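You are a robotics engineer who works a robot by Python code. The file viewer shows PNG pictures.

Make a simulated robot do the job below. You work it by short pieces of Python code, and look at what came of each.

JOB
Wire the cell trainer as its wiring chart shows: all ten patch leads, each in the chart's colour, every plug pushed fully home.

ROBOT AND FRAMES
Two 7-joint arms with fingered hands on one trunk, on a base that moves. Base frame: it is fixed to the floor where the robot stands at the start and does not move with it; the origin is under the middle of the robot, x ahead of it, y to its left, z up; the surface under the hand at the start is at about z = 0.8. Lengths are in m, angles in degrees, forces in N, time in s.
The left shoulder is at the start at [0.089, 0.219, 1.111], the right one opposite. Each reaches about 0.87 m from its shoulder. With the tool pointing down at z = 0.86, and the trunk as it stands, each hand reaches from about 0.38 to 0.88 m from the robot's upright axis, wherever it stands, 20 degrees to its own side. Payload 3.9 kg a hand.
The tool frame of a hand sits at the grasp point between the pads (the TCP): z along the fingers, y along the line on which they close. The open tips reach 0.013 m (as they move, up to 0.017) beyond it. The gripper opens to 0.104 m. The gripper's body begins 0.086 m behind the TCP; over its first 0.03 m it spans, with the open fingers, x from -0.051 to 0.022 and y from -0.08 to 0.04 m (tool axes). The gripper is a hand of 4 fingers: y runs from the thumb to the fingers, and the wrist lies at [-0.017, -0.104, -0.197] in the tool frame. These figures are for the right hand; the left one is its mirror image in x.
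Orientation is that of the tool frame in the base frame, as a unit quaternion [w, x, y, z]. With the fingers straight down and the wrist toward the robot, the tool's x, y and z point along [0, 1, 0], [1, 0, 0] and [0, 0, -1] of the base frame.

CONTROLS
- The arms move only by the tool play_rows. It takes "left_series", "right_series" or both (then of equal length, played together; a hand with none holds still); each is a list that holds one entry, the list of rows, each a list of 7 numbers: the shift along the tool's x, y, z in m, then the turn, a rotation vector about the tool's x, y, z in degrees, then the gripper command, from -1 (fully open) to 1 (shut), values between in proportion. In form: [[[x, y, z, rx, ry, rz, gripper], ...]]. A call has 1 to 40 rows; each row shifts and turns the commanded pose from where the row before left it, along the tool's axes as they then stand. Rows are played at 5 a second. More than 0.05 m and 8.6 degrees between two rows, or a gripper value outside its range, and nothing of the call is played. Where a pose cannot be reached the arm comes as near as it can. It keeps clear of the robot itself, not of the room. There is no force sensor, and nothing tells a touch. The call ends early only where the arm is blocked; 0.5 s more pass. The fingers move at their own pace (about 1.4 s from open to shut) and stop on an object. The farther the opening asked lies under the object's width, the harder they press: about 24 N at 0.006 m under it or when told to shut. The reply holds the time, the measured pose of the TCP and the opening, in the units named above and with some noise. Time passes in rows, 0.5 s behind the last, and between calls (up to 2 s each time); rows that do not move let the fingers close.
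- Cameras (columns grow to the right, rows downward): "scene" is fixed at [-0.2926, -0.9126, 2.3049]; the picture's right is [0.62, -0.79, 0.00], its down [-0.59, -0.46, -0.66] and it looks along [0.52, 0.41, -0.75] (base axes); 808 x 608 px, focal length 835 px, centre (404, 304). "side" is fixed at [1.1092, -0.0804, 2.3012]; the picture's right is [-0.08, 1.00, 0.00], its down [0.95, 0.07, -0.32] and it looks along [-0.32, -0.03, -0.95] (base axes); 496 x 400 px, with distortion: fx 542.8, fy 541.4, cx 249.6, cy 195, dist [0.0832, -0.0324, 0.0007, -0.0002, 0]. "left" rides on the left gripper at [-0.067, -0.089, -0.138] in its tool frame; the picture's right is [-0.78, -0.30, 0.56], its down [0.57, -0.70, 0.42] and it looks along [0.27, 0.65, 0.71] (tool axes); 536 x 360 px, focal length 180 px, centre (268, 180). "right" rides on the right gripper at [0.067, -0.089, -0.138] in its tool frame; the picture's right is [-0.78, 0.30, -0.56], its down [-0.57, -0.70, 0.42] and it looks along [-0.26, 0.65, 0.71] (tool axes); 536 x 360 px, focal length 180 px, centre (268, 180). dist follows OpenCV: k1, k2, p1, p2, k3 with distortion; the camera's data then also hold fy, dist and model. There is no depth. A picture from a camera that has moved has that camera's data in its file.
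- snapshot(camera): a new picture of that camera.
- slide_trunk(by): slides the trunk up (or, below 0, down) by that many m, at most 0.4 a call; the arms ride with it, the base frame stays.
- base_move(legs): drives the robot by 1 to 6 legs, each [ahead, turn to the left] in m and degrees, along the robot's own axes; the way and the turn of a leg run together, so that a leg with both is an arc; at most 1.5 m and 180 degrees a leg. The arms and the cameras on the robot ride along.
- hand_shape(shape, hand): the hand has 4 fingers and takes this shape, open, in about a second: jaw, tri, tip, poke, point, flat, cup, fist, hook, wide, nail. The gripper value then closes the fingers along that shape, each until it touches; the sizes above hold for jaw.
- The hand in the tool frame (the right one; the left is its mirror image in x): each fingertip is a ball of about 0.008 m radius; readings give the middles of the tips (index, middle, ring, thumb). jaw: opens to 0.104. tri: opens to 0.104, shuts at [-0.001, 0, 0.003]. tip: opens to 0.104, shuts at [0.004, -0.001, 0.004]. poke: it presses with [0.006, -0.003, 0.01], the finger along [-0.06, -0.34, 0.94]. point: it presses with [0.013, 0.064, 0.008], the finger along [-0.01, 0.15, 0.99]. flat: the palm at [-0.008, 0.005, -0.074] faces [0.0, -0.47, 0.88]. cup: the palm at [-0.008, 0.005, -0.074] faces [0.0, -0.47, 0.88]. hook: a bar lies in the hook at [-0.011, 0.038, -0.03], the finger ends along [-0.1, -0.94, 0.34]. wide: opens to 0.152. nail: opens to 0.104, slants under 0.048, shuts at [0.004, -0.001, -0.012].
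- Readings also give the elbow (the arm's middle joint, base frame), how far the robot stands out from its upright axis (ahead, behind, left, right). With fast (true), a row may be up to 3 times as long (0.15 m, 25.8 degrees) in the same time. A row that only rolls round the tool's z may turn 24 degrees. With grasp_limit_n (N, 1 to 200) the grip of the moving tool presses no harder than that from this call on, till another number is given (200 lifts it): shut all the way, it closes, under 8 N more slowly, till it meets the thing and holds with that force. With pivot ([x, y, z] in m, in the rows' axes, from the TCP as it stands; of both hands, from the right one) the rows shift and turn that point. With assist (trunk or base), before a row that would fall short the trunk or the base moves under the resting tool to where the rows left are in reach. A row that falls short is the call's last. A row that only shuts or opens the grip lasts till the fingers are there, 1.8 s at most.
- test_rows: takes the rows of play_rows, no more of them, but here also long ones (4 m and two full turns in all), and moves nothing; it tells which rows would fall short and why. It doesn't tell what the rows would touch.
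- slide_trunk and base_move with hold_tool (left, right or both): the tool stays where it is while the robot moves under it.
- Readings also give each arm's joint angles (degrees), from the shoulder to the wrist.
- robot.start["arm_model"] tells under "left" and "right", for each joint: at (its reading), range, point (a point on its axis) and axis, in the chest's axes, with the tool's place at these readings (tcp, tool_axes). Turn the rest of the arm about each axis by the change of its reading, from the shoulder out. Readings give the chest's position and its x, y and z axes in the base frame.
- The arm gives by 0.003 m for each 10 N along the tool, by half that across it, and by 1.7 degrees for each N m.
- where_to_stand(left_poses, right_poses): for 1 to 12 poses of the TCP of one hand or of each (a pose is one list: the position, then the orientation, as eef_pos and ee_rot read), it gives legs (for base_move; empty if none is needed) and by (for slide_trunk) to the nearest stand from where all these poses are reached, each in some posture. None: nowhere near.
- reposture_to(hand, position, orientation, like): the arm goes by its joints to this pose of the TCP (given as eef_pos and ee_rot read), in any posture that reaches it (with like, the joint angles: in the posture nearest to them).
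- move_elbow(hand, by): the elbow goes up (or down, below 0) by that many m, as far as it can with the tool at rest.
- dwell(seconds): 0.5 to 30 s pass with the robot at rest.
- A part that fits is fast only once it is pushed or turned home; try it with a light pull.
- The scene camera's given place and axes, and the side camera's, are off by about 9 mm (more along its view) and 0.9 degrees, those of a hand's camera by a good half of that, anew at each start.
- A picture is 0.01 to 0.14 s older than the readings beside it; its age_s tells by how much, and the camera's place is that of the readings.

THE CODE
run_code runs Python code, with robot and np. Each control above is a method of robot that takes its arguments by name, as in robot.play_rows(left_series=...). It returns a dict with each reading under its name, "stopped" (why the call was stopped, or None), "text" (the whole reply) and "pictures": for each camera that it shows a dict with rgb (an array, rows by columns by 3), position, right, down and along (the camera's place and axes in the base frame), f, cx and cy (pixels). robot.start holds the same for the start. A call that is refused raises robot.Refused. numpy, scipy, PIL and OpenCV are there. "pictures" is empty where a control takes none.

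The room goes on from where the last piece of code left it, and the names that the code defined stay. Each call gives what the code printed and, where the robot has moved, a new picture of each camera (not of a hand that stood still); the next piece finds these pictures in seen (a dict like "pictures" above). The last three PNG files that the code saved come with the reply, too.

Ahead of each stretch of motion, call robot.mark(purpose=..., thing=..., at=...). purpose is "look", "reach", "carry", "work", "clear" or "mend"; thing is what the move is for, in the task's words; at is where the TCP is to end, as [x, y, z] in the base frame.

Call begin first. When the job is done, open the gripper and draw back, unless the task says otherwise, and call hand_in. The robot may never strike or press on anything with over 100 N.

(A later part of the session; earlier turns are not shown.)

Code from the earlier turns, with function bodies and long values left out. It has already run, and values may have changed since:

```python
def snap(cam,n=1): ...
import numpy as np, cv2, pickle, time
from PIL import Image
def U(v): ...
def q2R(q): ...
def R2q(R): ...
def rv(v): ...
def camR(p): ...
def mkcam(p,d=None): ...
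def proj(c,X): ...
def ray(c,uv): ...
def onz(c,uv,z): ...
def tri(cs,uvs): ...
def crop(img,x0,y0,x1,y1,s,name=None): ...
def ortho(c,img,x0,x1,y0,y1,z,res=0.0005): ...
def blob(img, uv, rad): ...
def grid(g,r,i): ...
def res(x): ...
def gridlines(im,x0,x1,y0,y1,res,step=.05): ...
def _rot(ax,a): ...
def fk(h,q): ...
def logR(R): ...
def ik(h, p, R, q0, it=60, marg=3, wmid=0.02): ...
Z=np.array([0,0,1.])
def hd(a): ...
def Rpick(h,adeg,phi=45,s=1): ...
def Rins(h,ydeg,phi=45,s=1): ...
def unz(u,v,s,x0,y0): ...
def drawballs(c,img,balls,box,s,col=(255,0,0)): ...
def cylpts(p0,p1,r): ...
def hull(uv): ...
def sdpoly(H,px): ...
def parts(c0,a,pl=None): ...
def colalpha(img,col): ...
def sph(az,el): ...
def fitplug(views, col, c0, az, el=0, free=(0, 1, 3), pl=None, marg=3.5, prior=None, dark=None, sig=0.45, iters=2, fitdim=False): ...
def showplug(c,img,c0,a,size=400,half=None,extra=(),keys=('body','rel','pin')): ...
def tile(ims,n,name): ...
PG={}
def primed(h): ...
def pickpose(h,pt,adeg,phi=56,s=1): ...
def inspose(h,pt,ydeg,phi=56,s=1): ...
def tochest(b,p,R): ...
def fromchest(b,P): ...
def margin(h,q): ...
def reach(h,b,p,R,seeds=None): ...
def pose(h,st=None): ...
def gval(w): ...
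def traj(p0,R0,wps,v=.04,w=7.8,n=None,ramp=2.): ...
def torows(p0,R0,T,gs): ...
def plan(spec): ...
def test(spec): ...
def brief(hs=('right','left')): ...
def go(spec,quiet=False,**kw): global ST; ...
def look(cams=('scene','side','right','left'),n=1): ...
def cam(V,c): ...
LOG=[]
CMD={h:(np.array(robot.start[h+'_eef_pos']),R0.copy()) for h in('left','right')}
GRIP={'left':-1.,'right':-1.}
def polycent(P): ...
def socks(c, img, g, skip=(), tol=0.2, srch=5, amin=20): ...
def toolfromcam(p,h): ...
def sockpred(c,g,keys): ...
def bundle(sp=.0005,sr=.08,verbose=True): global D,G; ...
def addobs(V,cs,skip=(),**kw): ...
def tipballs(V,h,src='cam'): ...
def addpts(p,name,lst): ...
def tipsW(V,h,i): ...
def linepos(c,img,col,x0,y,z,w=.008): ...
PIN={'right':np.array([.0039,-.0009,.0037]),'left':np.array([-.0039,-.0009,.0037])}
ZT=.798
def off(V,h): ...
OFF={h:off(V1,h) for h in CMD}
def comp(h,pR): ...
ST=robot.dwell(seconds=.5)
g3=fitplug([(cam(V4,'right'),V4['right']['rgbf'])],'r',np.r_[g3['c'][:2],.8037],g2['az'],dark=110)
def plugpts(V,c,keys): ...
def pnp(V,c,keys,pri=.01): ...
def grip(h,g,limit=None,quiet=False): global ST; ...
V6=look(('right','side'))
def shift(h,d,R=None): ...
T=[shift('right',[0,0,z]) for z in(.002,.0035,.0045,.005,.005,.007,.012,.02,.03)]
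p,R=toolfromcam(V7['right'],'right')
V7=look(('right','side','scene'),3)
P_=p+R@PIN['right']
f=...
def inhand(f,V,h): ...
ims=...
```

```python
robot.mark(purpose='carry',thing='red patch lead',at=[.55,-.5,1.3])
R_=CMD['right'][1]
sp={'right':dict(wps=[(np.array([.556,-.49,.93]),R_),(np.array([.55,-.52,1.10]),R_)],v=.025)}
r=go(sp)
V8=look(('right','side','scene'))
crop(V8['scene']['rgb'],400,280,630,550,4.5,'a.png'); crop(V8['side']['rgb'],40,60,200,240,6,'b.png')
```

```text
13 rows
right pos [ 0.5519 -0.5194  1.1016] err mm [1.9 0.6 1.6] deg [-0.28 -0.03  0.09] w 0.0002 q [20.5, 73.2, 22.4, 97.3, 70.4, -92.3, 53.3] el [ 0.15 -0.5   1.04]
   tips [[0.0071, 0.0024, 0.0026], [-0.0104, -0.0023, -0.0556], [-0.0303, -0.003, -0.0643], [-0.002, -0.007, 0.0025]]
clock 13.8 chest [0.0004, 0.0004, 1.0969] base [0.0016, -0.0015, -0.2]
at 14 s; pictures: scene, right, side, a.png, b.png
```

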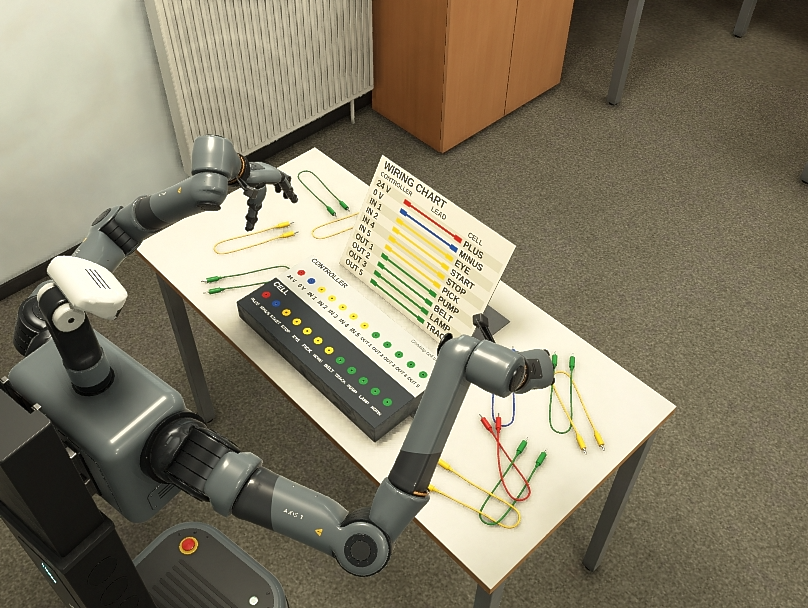

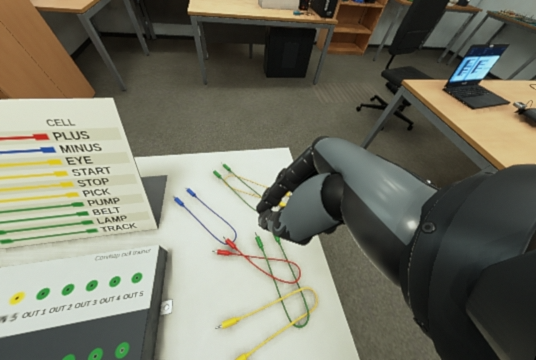

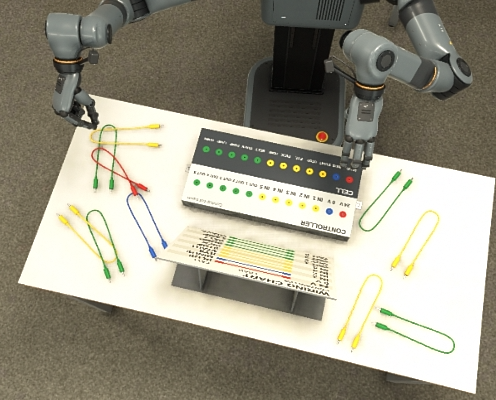

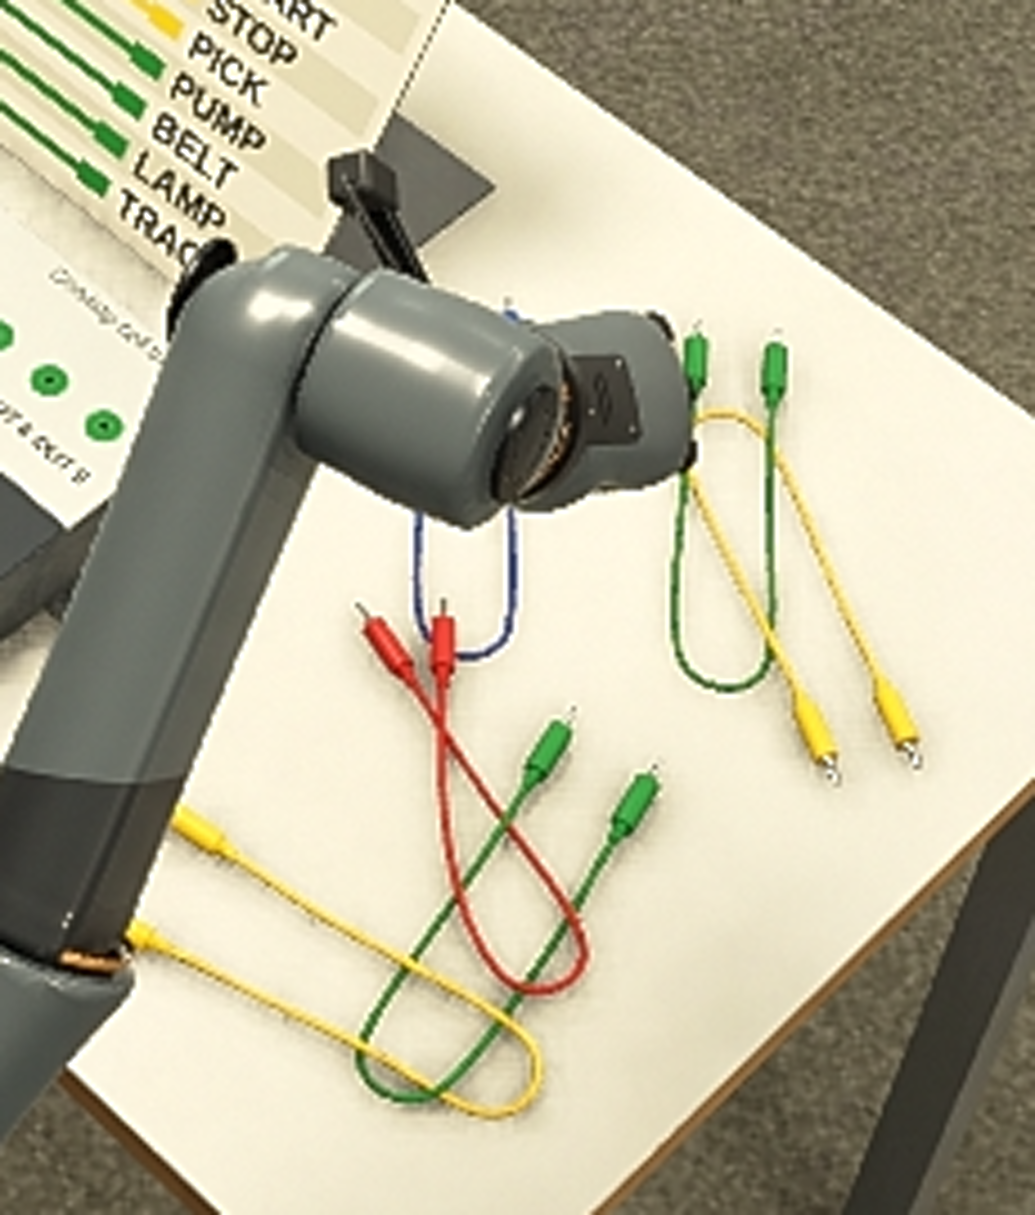

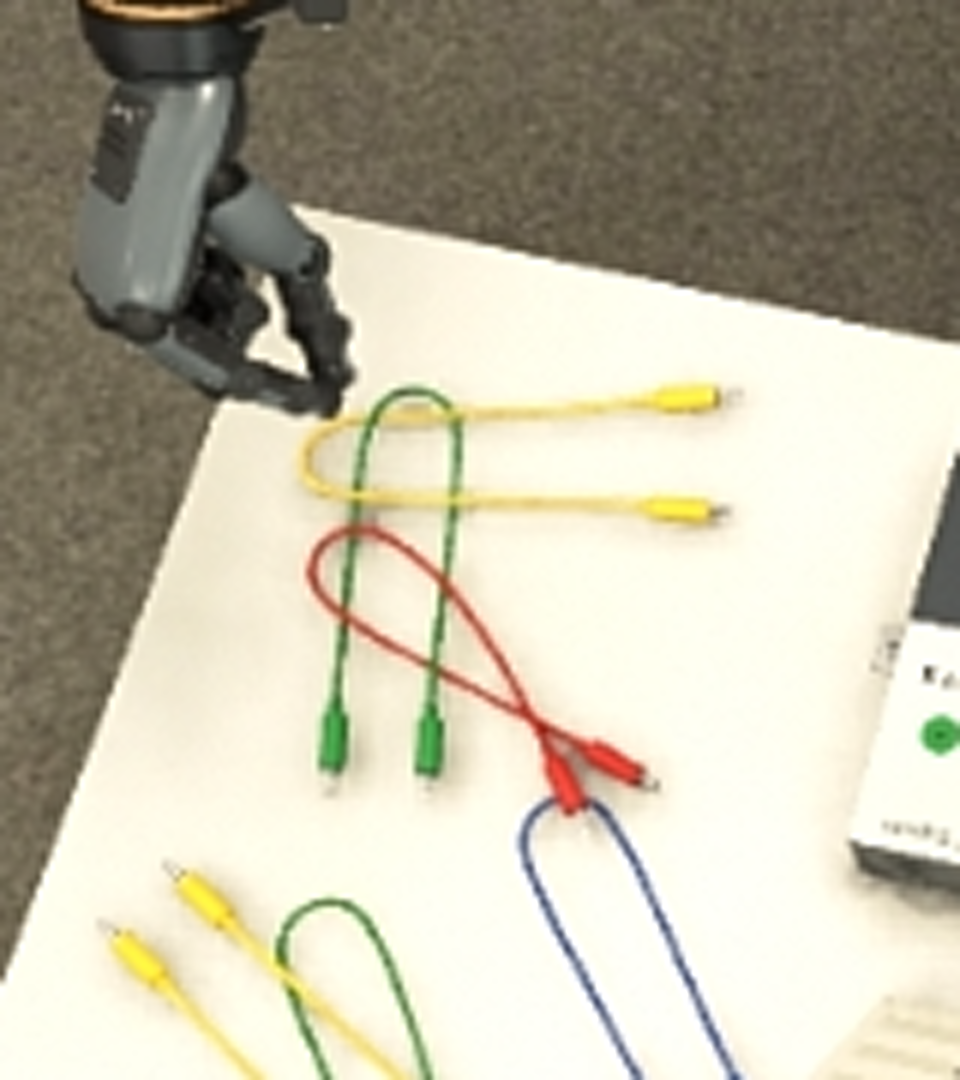

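```python
V8=look(('right','side','scene'),3)
addobs(V8,['right'],tol=.3,srch=4)
pnp(V8,'right',['Y1a','B1','B2','G2a'])
vs=[(cam(V8,c),V8[c]['rgbf']) for c in('right','side','scene')]
X,e=tri([cam(V8,'scene'),cam(V8,'side')],[unz(443,643,4.5,400,280),unz(563,785,6,40,60)]); print(X,e)
PG['R2']=fitplug(vs,'r',X,35,0,free=(0,1,2,3,4),marg=2.5); PG['R1']=fitplug(vs,'r',PG['R1']['c'],65,0,free=(0,1,2,3,4),marg=2.5)
print(PG['R2'],PG['R1'])
ims=[showplug(cam(V8,c),V8[c]['rgb'],PG[k]['c'],PG[k]['a'],450,half=hh) for k in('R1','R2') for c,hh in(('right',25),('side',18),('scene',22))]
tile(ims,3,'a.png')
p,R=toolfromcam(V8['right'],'right')
ims=[showplug(cam(V8,c),V8[c]['rgb'],p,None,700,half=hh,extra=[(b[0],.007) for b in tipballs(V8,'right')]) for c,hh in(('right',30),('side',16))]
tile([(np.clip((im/255.)**.6,0,1)*255).astype(np.uint8) for im in ims],2,'b.png')
```

```text
right 7 area 0.94 off [ 1.06 -0.75]
dt [ 1.33 -0.8  -2.11] dr [ 0.09  0.09 -0.1 ] sd [1.66 0.77 1.09] rms 0.43 pinch [ 0.5557 -0.5145  1.1012] n 4 7
[ 0.6226 -0.4715  0.8091] [array([0.13, 0.01]), array([ 0.16, -0.07])]
{'c': array([ 0.6213, -0.4717,  0.8088]), 'az': np.float64(31.434794756121512), 'el': np.float64(-2.5369493710391873), 'a': array([ 0.8524,  0.521 , -0.0443]), 'rms': np.float64(0.1364824487165915), 'col': 'r', 'rb': np.float64(0.0059), 'Lb': np.float64(0.0272)} {'c': array([ 0.6079, -0.4504,  0.8036]), 'az': np.float64(64.89082040993618), 'el': np.float64(-0.9310732264157964), 'a': array([ 0.4243,  0.9054, -0.0162]), 'rms': np.float64(0.11797542625316092), 'col': 'r', 'rb': np.float64(0.0059), 'Lb': np.float64(0.0272)}
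at 14 s; pictures: a.png, b.png
```

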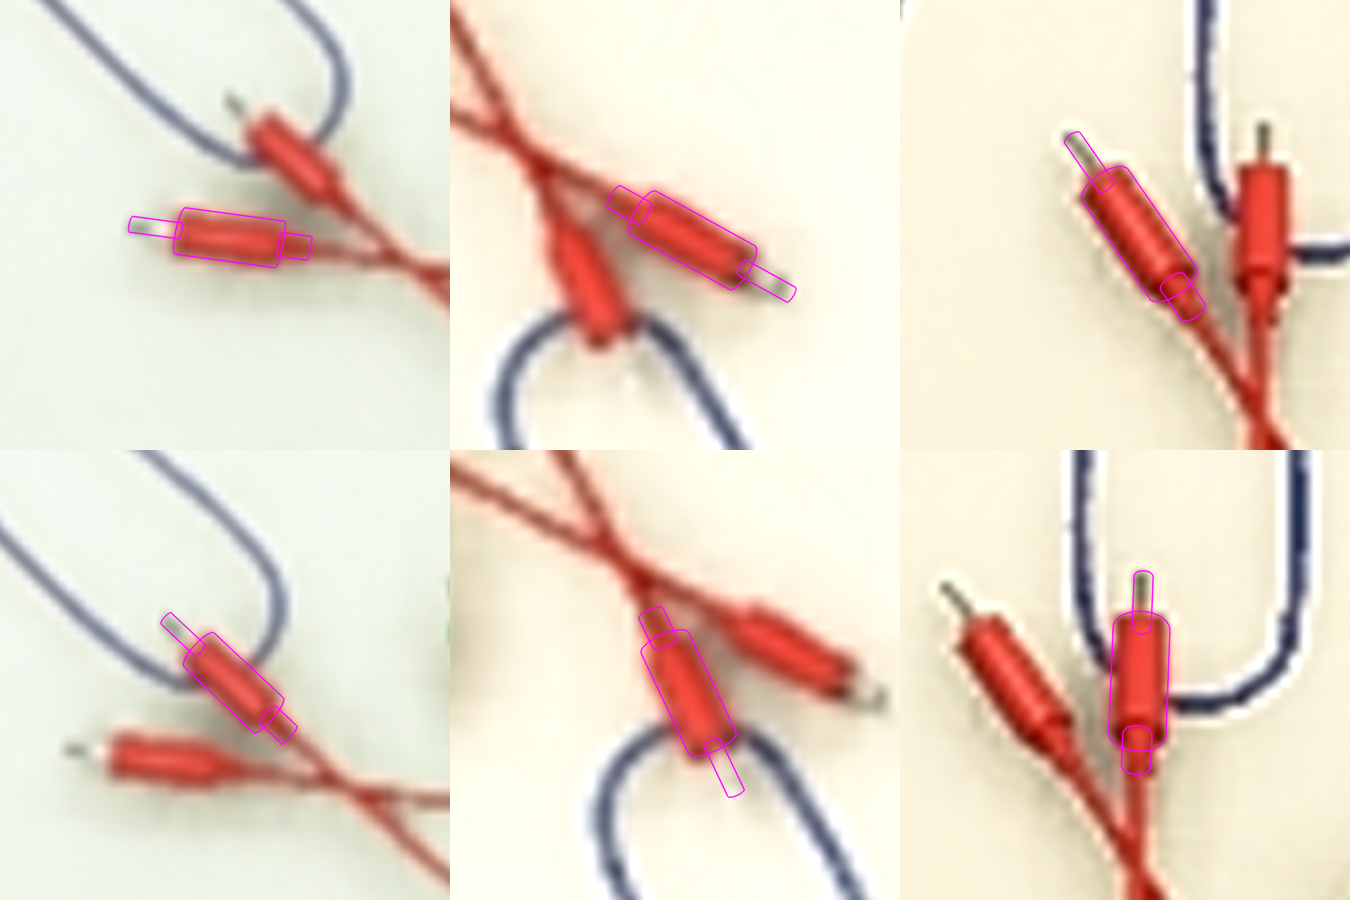

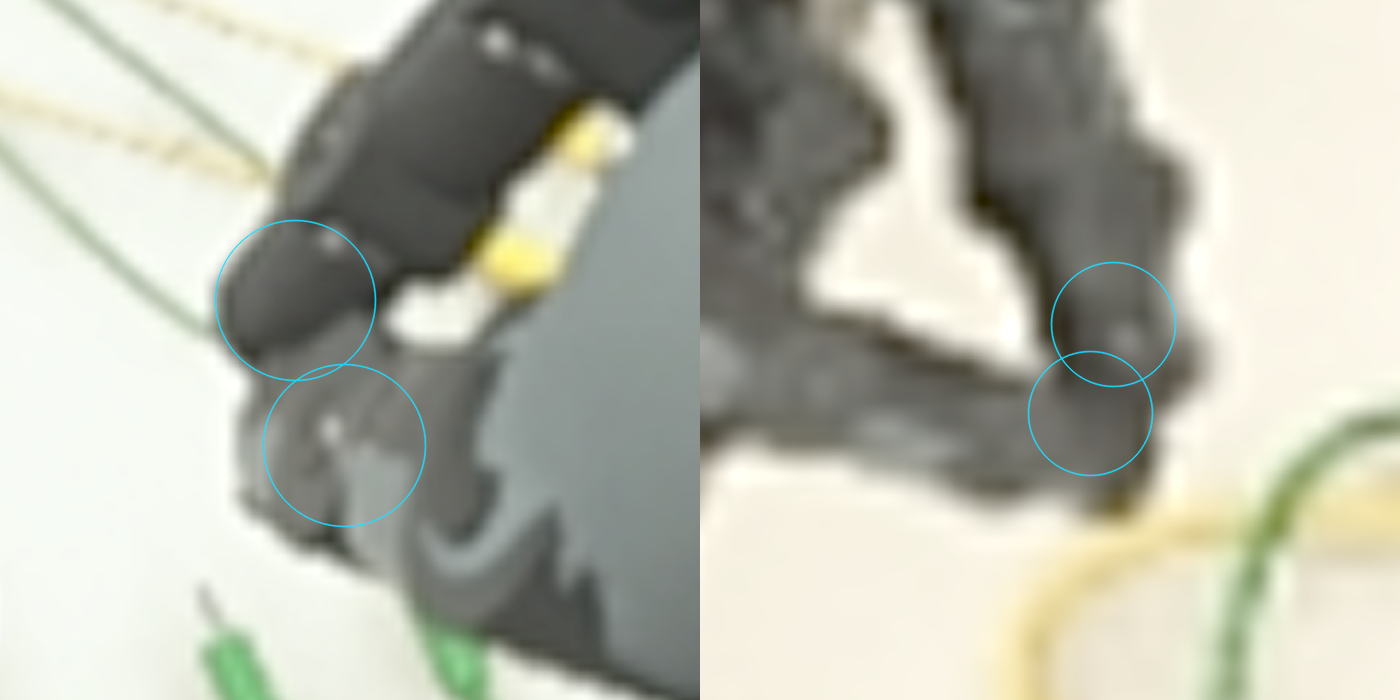

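```python
b=(.56,.68,-.52,-.40)
Image.fromarray(gridlines(ortho(cam(V8,'right'),V8['right']['rgb'],*b,ZT+.005,.00015),*b,.00015,.02)).save('c.png')
g=PG['R1']
robot.mark(purpose='mend',thing='red patch lead, first plug',at=[float(g['c'][0]),float(g['c'][1]),.80])
ST=robot.hand_shape(shape='nail',hand='right'); GRIP['right']=-1.; brief(['right'])
def Rdown(h,adeg,tilt=0): return Rpick(h,adeg,90-tilt)
sp={'right':dict(wps=[(np.r_[g['c'][:2],.90],Rdown('right',g['az']))],g=gval(.022),gr=(0,1e-3))}
test(sp); r=go(sp)
V9=look(('right','side','scene'),2)
p,R=toolfromcam(V9['right'],'right')
ims=[showplug(cam(V9,c),V9[c]['rgb'],p,None,700,half=hh,extra=[(b[0],.007) for b in tipballs(V9,'right')]) for c,hh in(('right',60),('side',30),('scene',35))]
tile([(np.clip((im/255.)**.6,0,1)*255).astype(np.uint8) for im in ims],3,'b.png')
```

```text
right pos [ 0.5519 -0.5192  1.1015] err mm [1.9 0.8 1.5] deg [-0.21 -0.11 -0.03] w 0.0934 q [20.4, 73.2, 22.5, 97.4, 70.3, -92.2, 53.3] el [ 0.15 -0.5   1.04]
   tips [[0.0122, 0.055, 0.0035], [-0.0116, -0.0037, -0.0466], [-0.0294, -0.0069, -0.0554], [0.0009, -0.0565, 0.0024]]
clock 14.7 chest [0.0004, 0.0004, 1.0969] base [0.0016, -0.0015, -0.2]
7 rows: every row is in reach
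right fingertips at the last pose, as now bent (base frame): [[0.664, -0.463, 0.896], [0.6, -0.458, 0.946], [0.589, -0.474, 0.955], [0.555, -0.425, 0.898]]
7 rows
right pos [ 0.6097 -0.4478  0.9003] err mm [1.8 2.6 0.3] deg [ 0.06 -0.1  -0.05] w 0.025 q [21.2, 67.0, -13.1, 103.6, 43.8, -77.9, 49.5] el [ 0.17 -0.48  1.  ]
   tips [[0.0093, 0.0167, -0.0119], [-0.0115, -0.0032, -0.0465], [-0.0294, -0.0067, -0.0548], [-0.0002, -0.0212, -0.012]]
clock 16.6 chest [-0.0011, 0.0004, 1.0984] base [0.0016, -0.0015, -0.2]
at 17 s; pictures: scene, right, side, c.png
```

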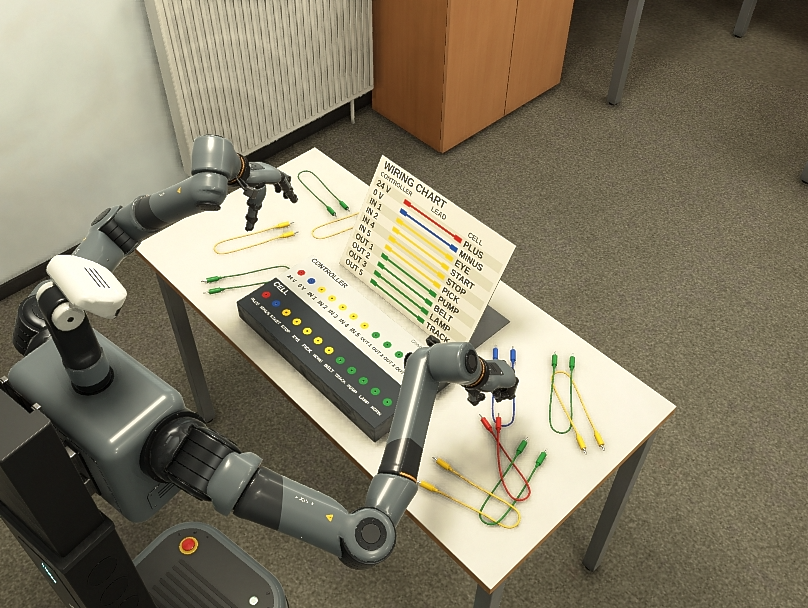

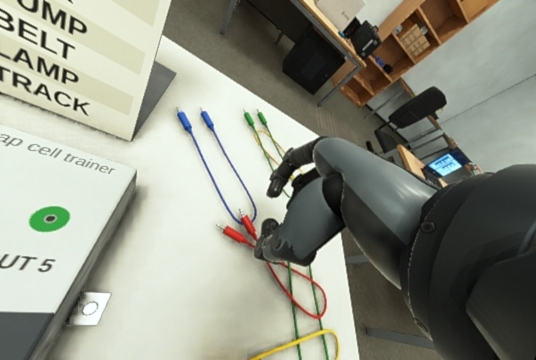

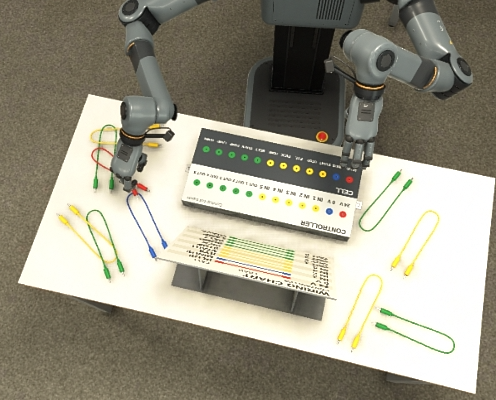

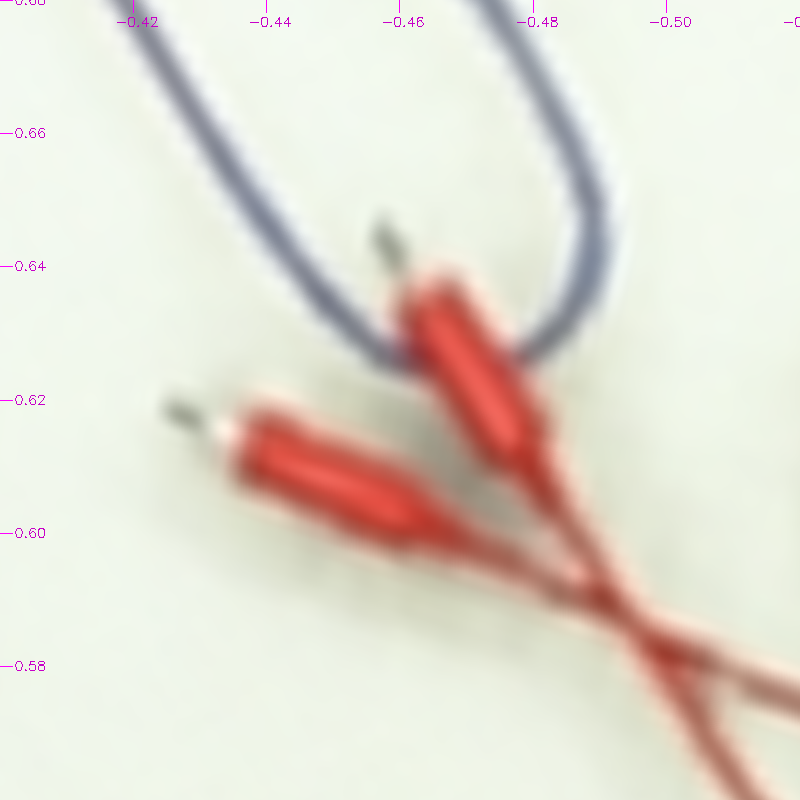

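```python
ims=[showplug(cam(V9,c),V9[c]['rgb'],p,None,750,half=hh,extra=[(b[0],.007) for b in tipballs(V9,'right')]) for c,hh in(('right',60),('scene',32))]
tile([(np.clip((im/255.)**.6,0,1)*255).astype(np.uint8) for im in ims],2,'d.png')
```

```text
at 17 s; pictures: d.png
```

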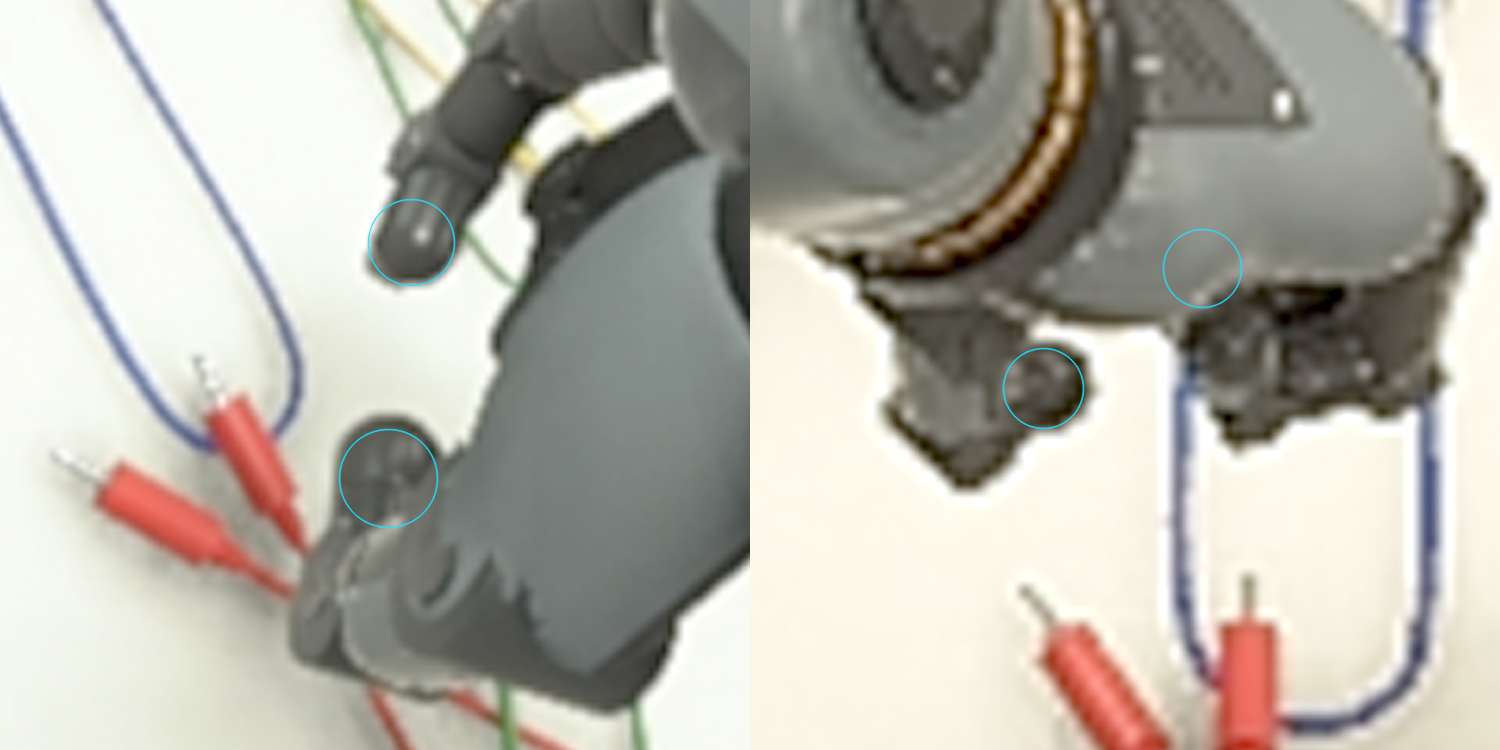

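```python
NP={'right':np.array([.0042,-.0015,-.012]),'left':np.array([-.0042,-.0015,-.012])}
def nailpose(h,pt,adeg,tilt=0,skew=0):
    R=Rdown(h,adeg,tilt)@rv([0,0,skew*(1 if h=='right' else -1)]); return np.asarray(pt)-R@NP[h],R
OFF['right']=off(V9,'right'); print(OFF['right'][0]*1e3)
cc=pnp(V9,'right',['B1','B2','G2a','G2b'])
g=fitplug([(cam(V9,'right'),V9['right']['rgbf'])],'r',PG['R1']['c'],PG['R1']['az']); print(g['c'],g['az'],PG['R1']['c'])
yv=-np.cross(Z,g['a'])
def status(h):
    V=look((h,)); p,R=toolfromcam(V[h],h); print('tips',[b[0].round(4) for b in tipballs(V,h)],'off',((p-CMD[h][0])*1e3).round(1),'chest',ST['chest axes'][2]); return V
pt=g['c']+g['a']*.010-yv*.002
r=go({'right':dict(wps=[comp('right',nailpose('right',np.r_[pt[:2],.83],g['az'])),comp('right',nailpose('right',np.r_[pt[:2],.816],g['az']))+(.008,)],v=.03)})
V=status('right')
p,R=toolfromcam(V['right'],'right')
tile([showplug(cam(V,'right'),V['right']['rgb'],p,None,750,half=60,extra=[(b[0],.007) for b in tipballs(V,'right')])],1,'a.png')
```

```text
[ 1.2653  2.712  -0.5227]
dt [ 1.95 -0.24  3.31] dr [0.24 0.43 0.09] sd [2.07 1.74 3.68] rms 0.34 pinch [ 0.611  -0.4433  0.8983] n 4 1
[ 0.607  -0.4525  0.8036] 64.84566998856685 [ 0.6079 -0.4504  0.8036]
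6 rows
right pos [ 0.6079 -0.4491  0.8037] err mm [ 0.1  0.6 -0.8] deg [-0.01  0.24 -0.04] w 0.023 q [16.0, 61.2, -18.4, 98.9, 35.0, -68.5, 51.1] el [ 0.16 -0.47  0.97]
   tips [[0.0093, 0.0177, -0.0126], [-0.0115, -0.0032, -0.0465], [-0.0294, -0.0067, -0.0548], [-0.0004, -0.0201, -0.0133]]
clock 18.3 chest [-0.0008, 0.0006, 1.0984] base [0.0016, -0.0015, -0.2]
tips [array([ 0.6286, -0.448 ,  0.8167]), array([ 0.5903, -0.4407,  0.8175])] off [ 0.8  0.8 -0.4] chest [0.0003, 0.0, 1.0]
at 18 s; pictures: scene, right, side, a.png
```

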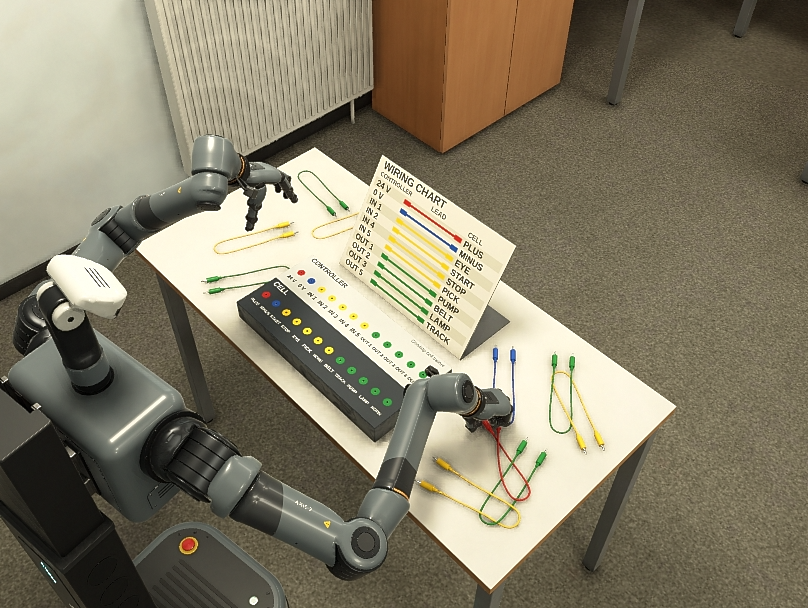

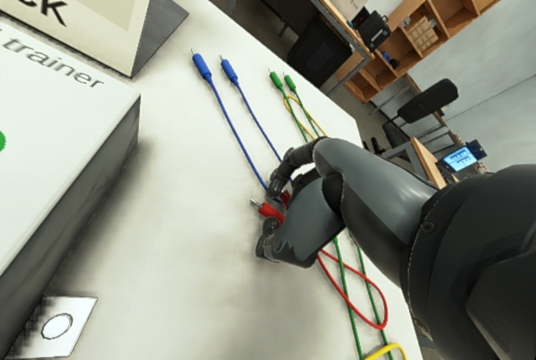

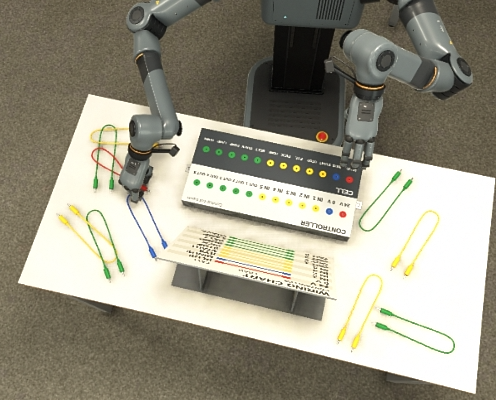

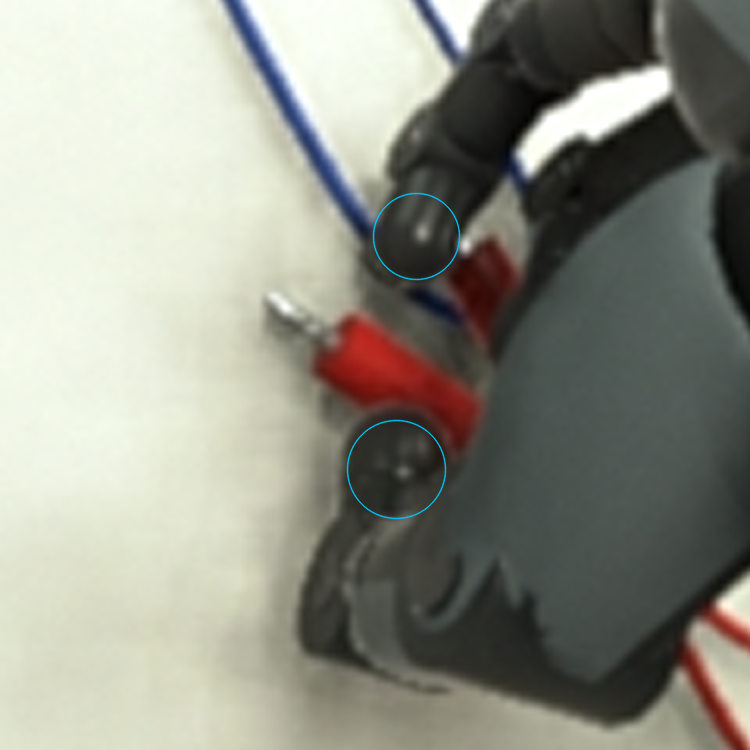

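```python
OFF['right']=off(V,'right')
g=fitplug([(cam(V,'right'),V['right']['rgbf'])],'r',g['c'],g['az'],dark=90); print(g['c'],g['az'])
pa=g['c']+g['a']*.008-yv*.005; pb=g['c']-g['a']*.001-yv*.003
r=go({'right':dict(wps=[comp('right',nailpose('right',np.r_[pa[:2],.812],g['az'])),comp('right',nailpose('right',np.r_[pb[:2],.811],g['az']))],v=.005)})
V=status('right')
p,R=toolfromcam(V['right'],'right')
tile([showplug(cam(V,'right'),V['right']['rgb'],p,None,750,half=60,extra=[(b[0],.007) for b in tipballs(V,'right')])],1,'a.png')
```

```text
[ 0.6076 -0.4534  0.8036] 64.97195882815306
4 rows
right pos [ 0.6039 -0.4579  0.8002] err mm [0.6 0.4 0.8] deg [ 0.06  0.04 -0.26] w 0.0229 q [14.4, 63.1, -17.9, 99.2, 36.4, -66.4, 51.3] el [ 0.15 -0.47  0.97]
   tips [[0.0093, 0.0177, -0.0126], [-0.0115, -0.0032, -0.0465], [-0.0294, -0.0067, -0.0548], [-0.0004, -0.0201, -0.0133]]
clock 19.5 chest [-0.0006, -0.0007, 1.096] base [0.0016, -0.0015, -0.2]
tips [array([ 0.6236, -0.458 ,  0.8139]), array([ 0.5852, -0.4507,  0.8145])] off [ 0.4 -0.6  1.9] chest [0.0001, -0.0002, 1.0]
at 20 s; pictures: scene, right, side, a.png
```

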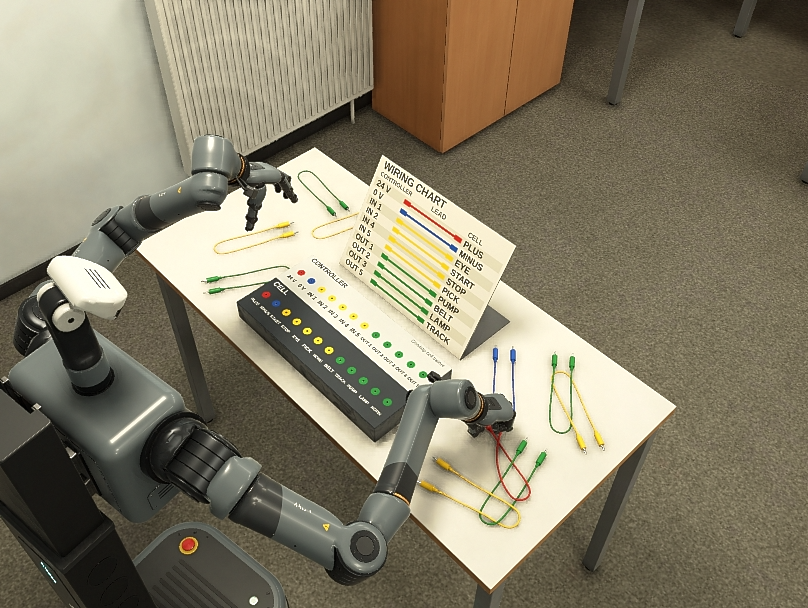

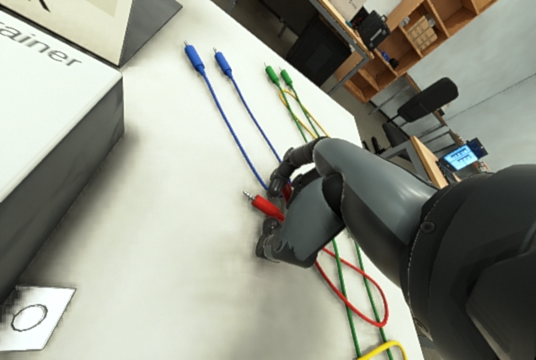

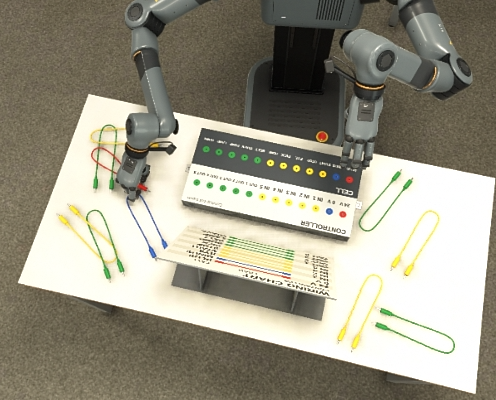

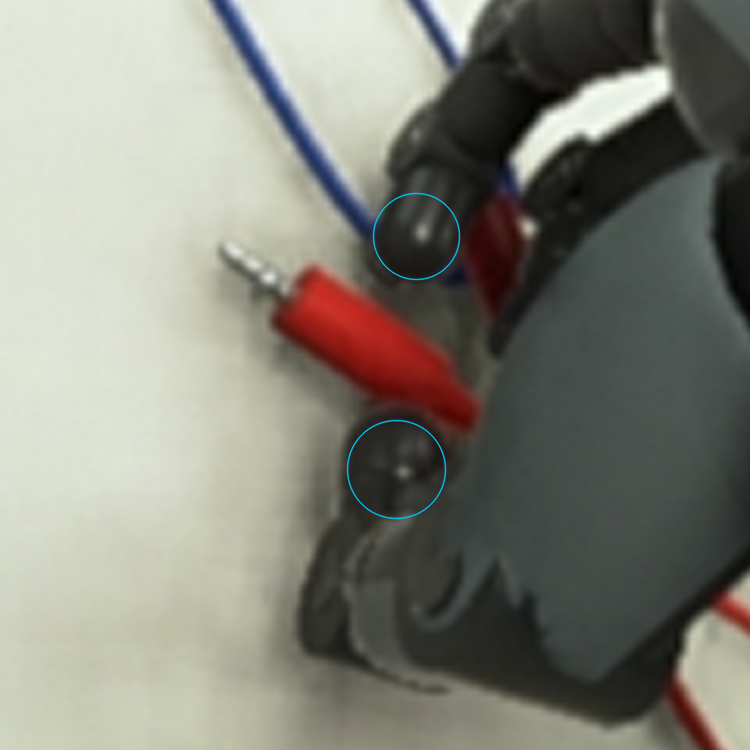

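```python
r=go({'right':dict(T=[shift('right',g['a']*.002-yv*.001+[0,0,-.002])])},quiet=True)
grip('right',1,5)
V=status('right')
p,R=toolfromcam(V['right'],'right')
tile([showplug(cam(V,'right'),V['right']['rgb'],p,None,750,half=50,extra=[(b[0],.007) for b in tipballs(V,'right')])],1,'a.png')
```

```text
right pos [ 0.6047 -0.4569  0.7988] err mm [ 1.5 -0.9  1.4] deg [-0.04 -0.03 -0.41] w 0.0067 q [14.5, 62.8, -18.2, 99.2, 36.0, -66.5, 51.5] el [ 0.15 -0.47  0.97]
   tips [[0.0079, 0.0083, -0.0119], [-0.011, -0.0033, -0.0501], [-0.0305, -0.0076, -0.0591], [0.0004, -0.014, -0.0128]]
clock 22.5 chest [-0.0007, -0.0005, 1.096] base [0.0016, -0.0015, -0.2]
tips [array([ 0.6158, -0.452 ,  0.8107]), array([ 0.5924, -0.4492,  0.8115])] off [1.8 0.5 1.4] chest [0.0001, 0.0, 1.0]
at 23 s; pictures: scene, right, side, a.png
```

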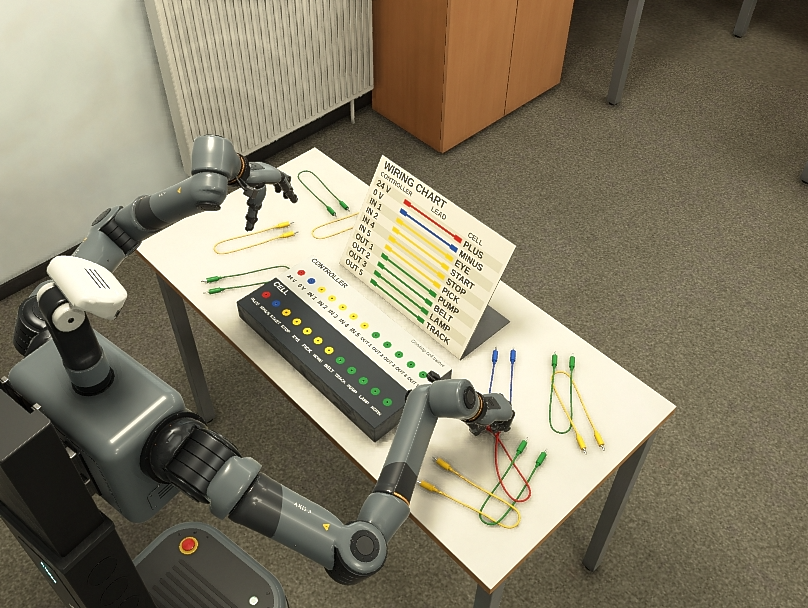

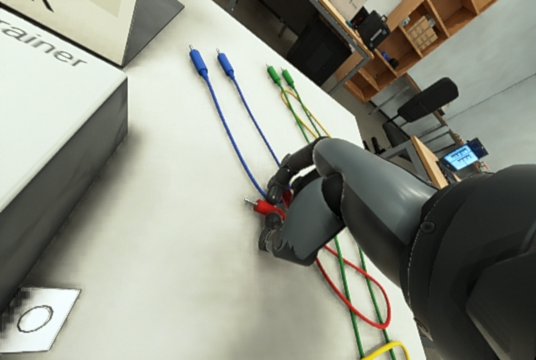

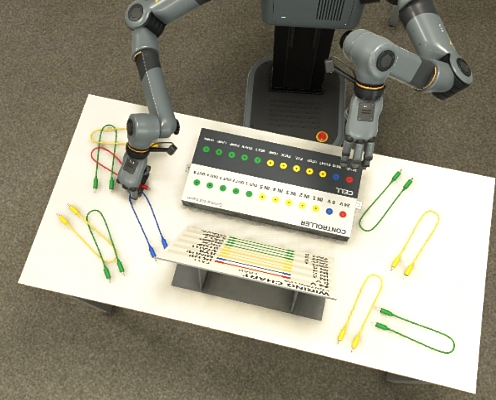

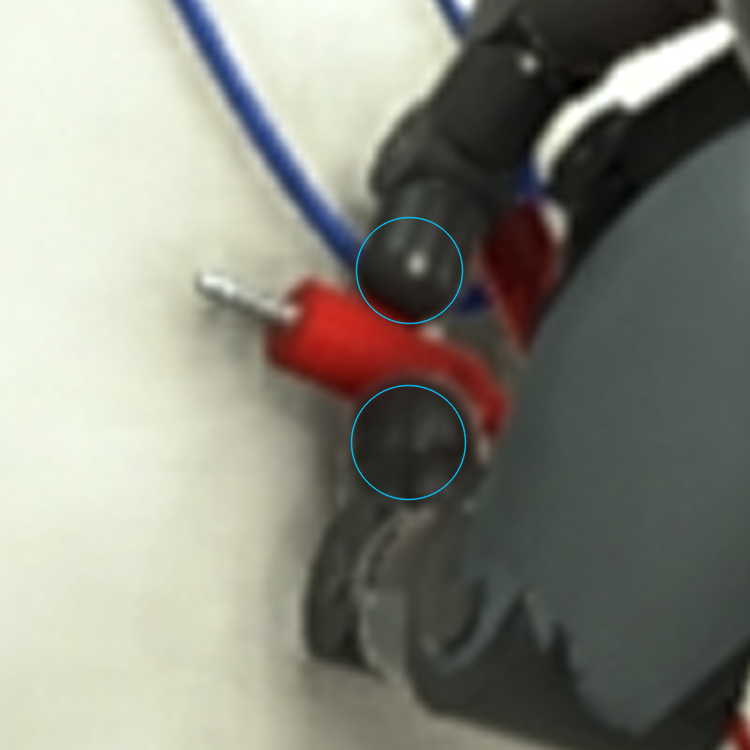

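```python
robot.mark(purpose='carry',thing='red patch lead',at=[.59,-.45,.83])
T=[shift('right',np.array([0,0,z])-yv*y) for z,y in((.006,0),(.014,.004),(.022,.010),(.028,.016))]
r=go({'right':dict(T=T)})
Va=look(('right',))
grip('right',1,14)
V=look(('right','side','scene'),2)
ims=[]
for W in(Va,V):
    p,R=toolfromcam(W['right'],'right'); ims.append(showplug(cam(W,'right'),W['right']['rgb'],p+R@NP['right'],None,600,half=40,extra=[(b[0],.007) for b in tipballs(W,'right')]))
ims.append(showplug(cam(V,'side'),V['side']['rgb'],p+R@NP['right'],None,600,half=25,extra=[(b[0],.007) for b in tipballs(V,'right')]))
tile([(np.clip((im/255.)**.7,0,1)*255).astype(np.uint8) for im in ims],3,'a.png')
```

```text
4 rows
right pos [ 0.5883 -0.4477  0.8251] err mm [-0.4  1.5 -0.3] deg [-0.04 -0.03 -0.41] w 0.0066 q [11.8, 65.4, -14.6, 105.4, 37.7, -70.1, 52.9] el [ 0.14 -0.48  0.98]
   tips [[0.0079, 0.0083, -0.0119], [-0.0105, -0.0028, -0.0559], [-0.0301, -0.0047, -0.0618], [0.0004, -0.014, -0.0128]]
clock 23.8 chest [-0.0008, -0.0006, 1.0961] base [0.0016, -0.0015, -0.2]
right pos [ 0.5887 -0.4479  0.8248] err mm [-0.   1.3 -0.6] deg [ 0.06  0.04 -0.41] w 0.0049 q [11.9, 65.4, -14.6, 105.3, 37.9, -70.1, 52.8] el [ 0.14 -0.48  0.98]
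   tips [[0.0079, 0.0083, -0.0119], [-0.0116, -0.0026, -0.0559], [-0.0303, -0.0048, -0.0633], [-0.0011, -0.0124, -0.0129]]
clock 24.5 chest [-0.0006, -0.0006, 1.0961] base [0.0016, -0.0015, -0.2]
at 24 s; pictures: scene, right, side, a.png
```

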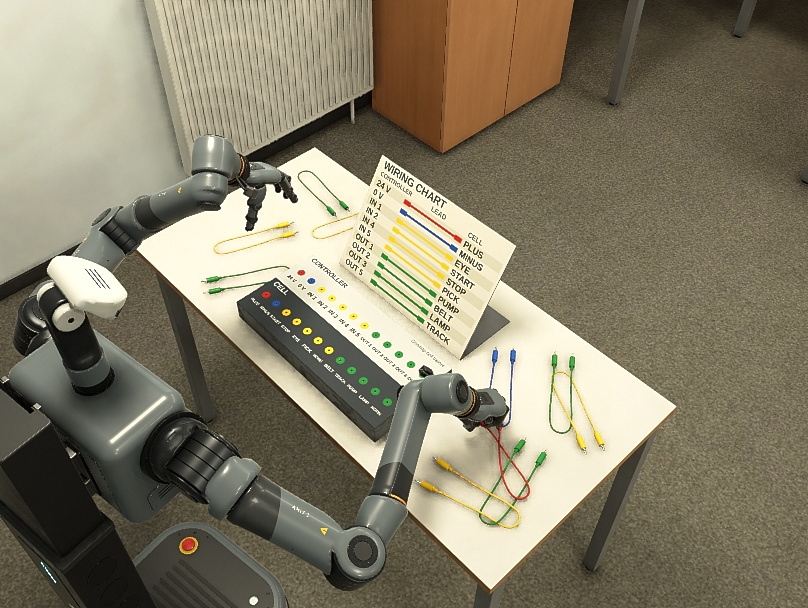

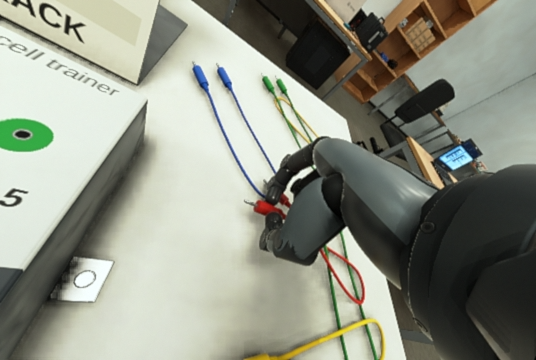

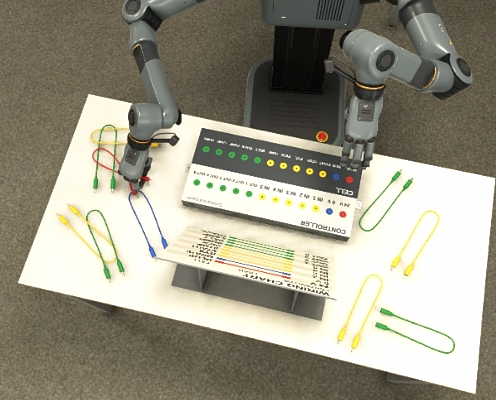

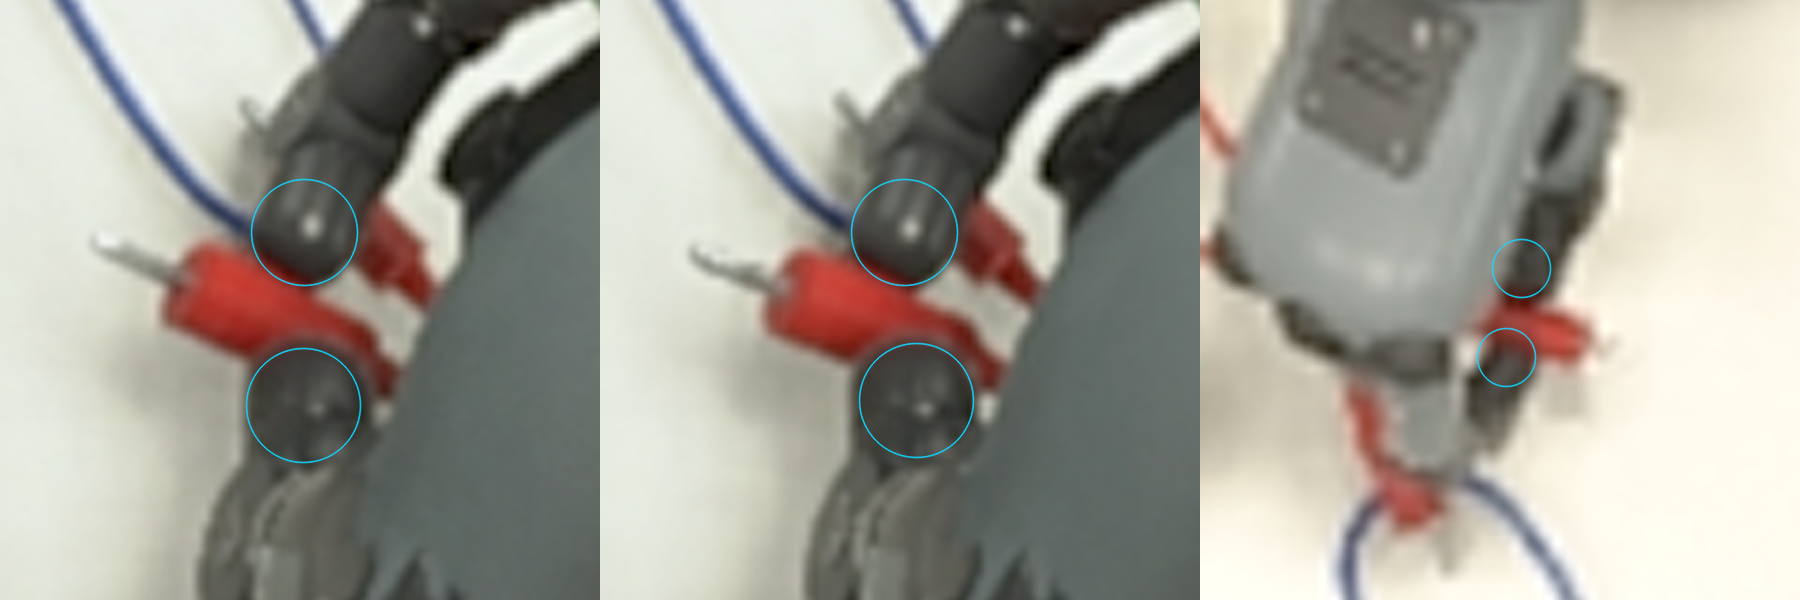

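```python
V10=V
p,R=toolfromcam(V['right'],'right'); P_=p+R@NP['right']
f=fitplug([(cam(V,'right'),V['right']['rgbf']),(cam(V,'side'),V['side']['rgbf'])],'r',P_+hd(87)*.003+[0,0,-.004],87,0,free=(0,1,2,3,4),dark=100,marg=2.5); print(f)
inhand(f,V,'right')
ims=[showplug(cam(V,c),V[c]['rgb'],f['c'],f['a'],700,half=hh,extra=[(b[0],.007) for b in tipballs(V,'right')]) for c,hh in(('right',35),('side',15))]
tile([(np.clip((im/255.)**.6,0,1)*255).astype(np.uint8) for im in ims],2,'a.png')
crop(V['scene']['rgb'],440,370,570,540,7,'b.png')
```

```text
{'c': array([ 0.59  , -0.4431,  0.8306]), 'az': np.float64(89.7819776465216), 'el': np.float64(23.384815576838363), 'a': array([0.0035, 0.9179, 0.3969]), 'rms': np.float64(0.20040517153089626), 'col': 'r', 'rb': np.float64(0.0059), 'Lb': np.float64(0.0272)}
in tool: c [ 4.7869 -1.232  -4.6733] a [ 0.8325 -0.3869 -0.3965] phi 113.4
  tip along 1.8 dist 12.2
  tip along 2.7 dist 14.8
  mid off [-3.2  0.  -6.8]
at 24 s; pictures: a.png, b.png
```

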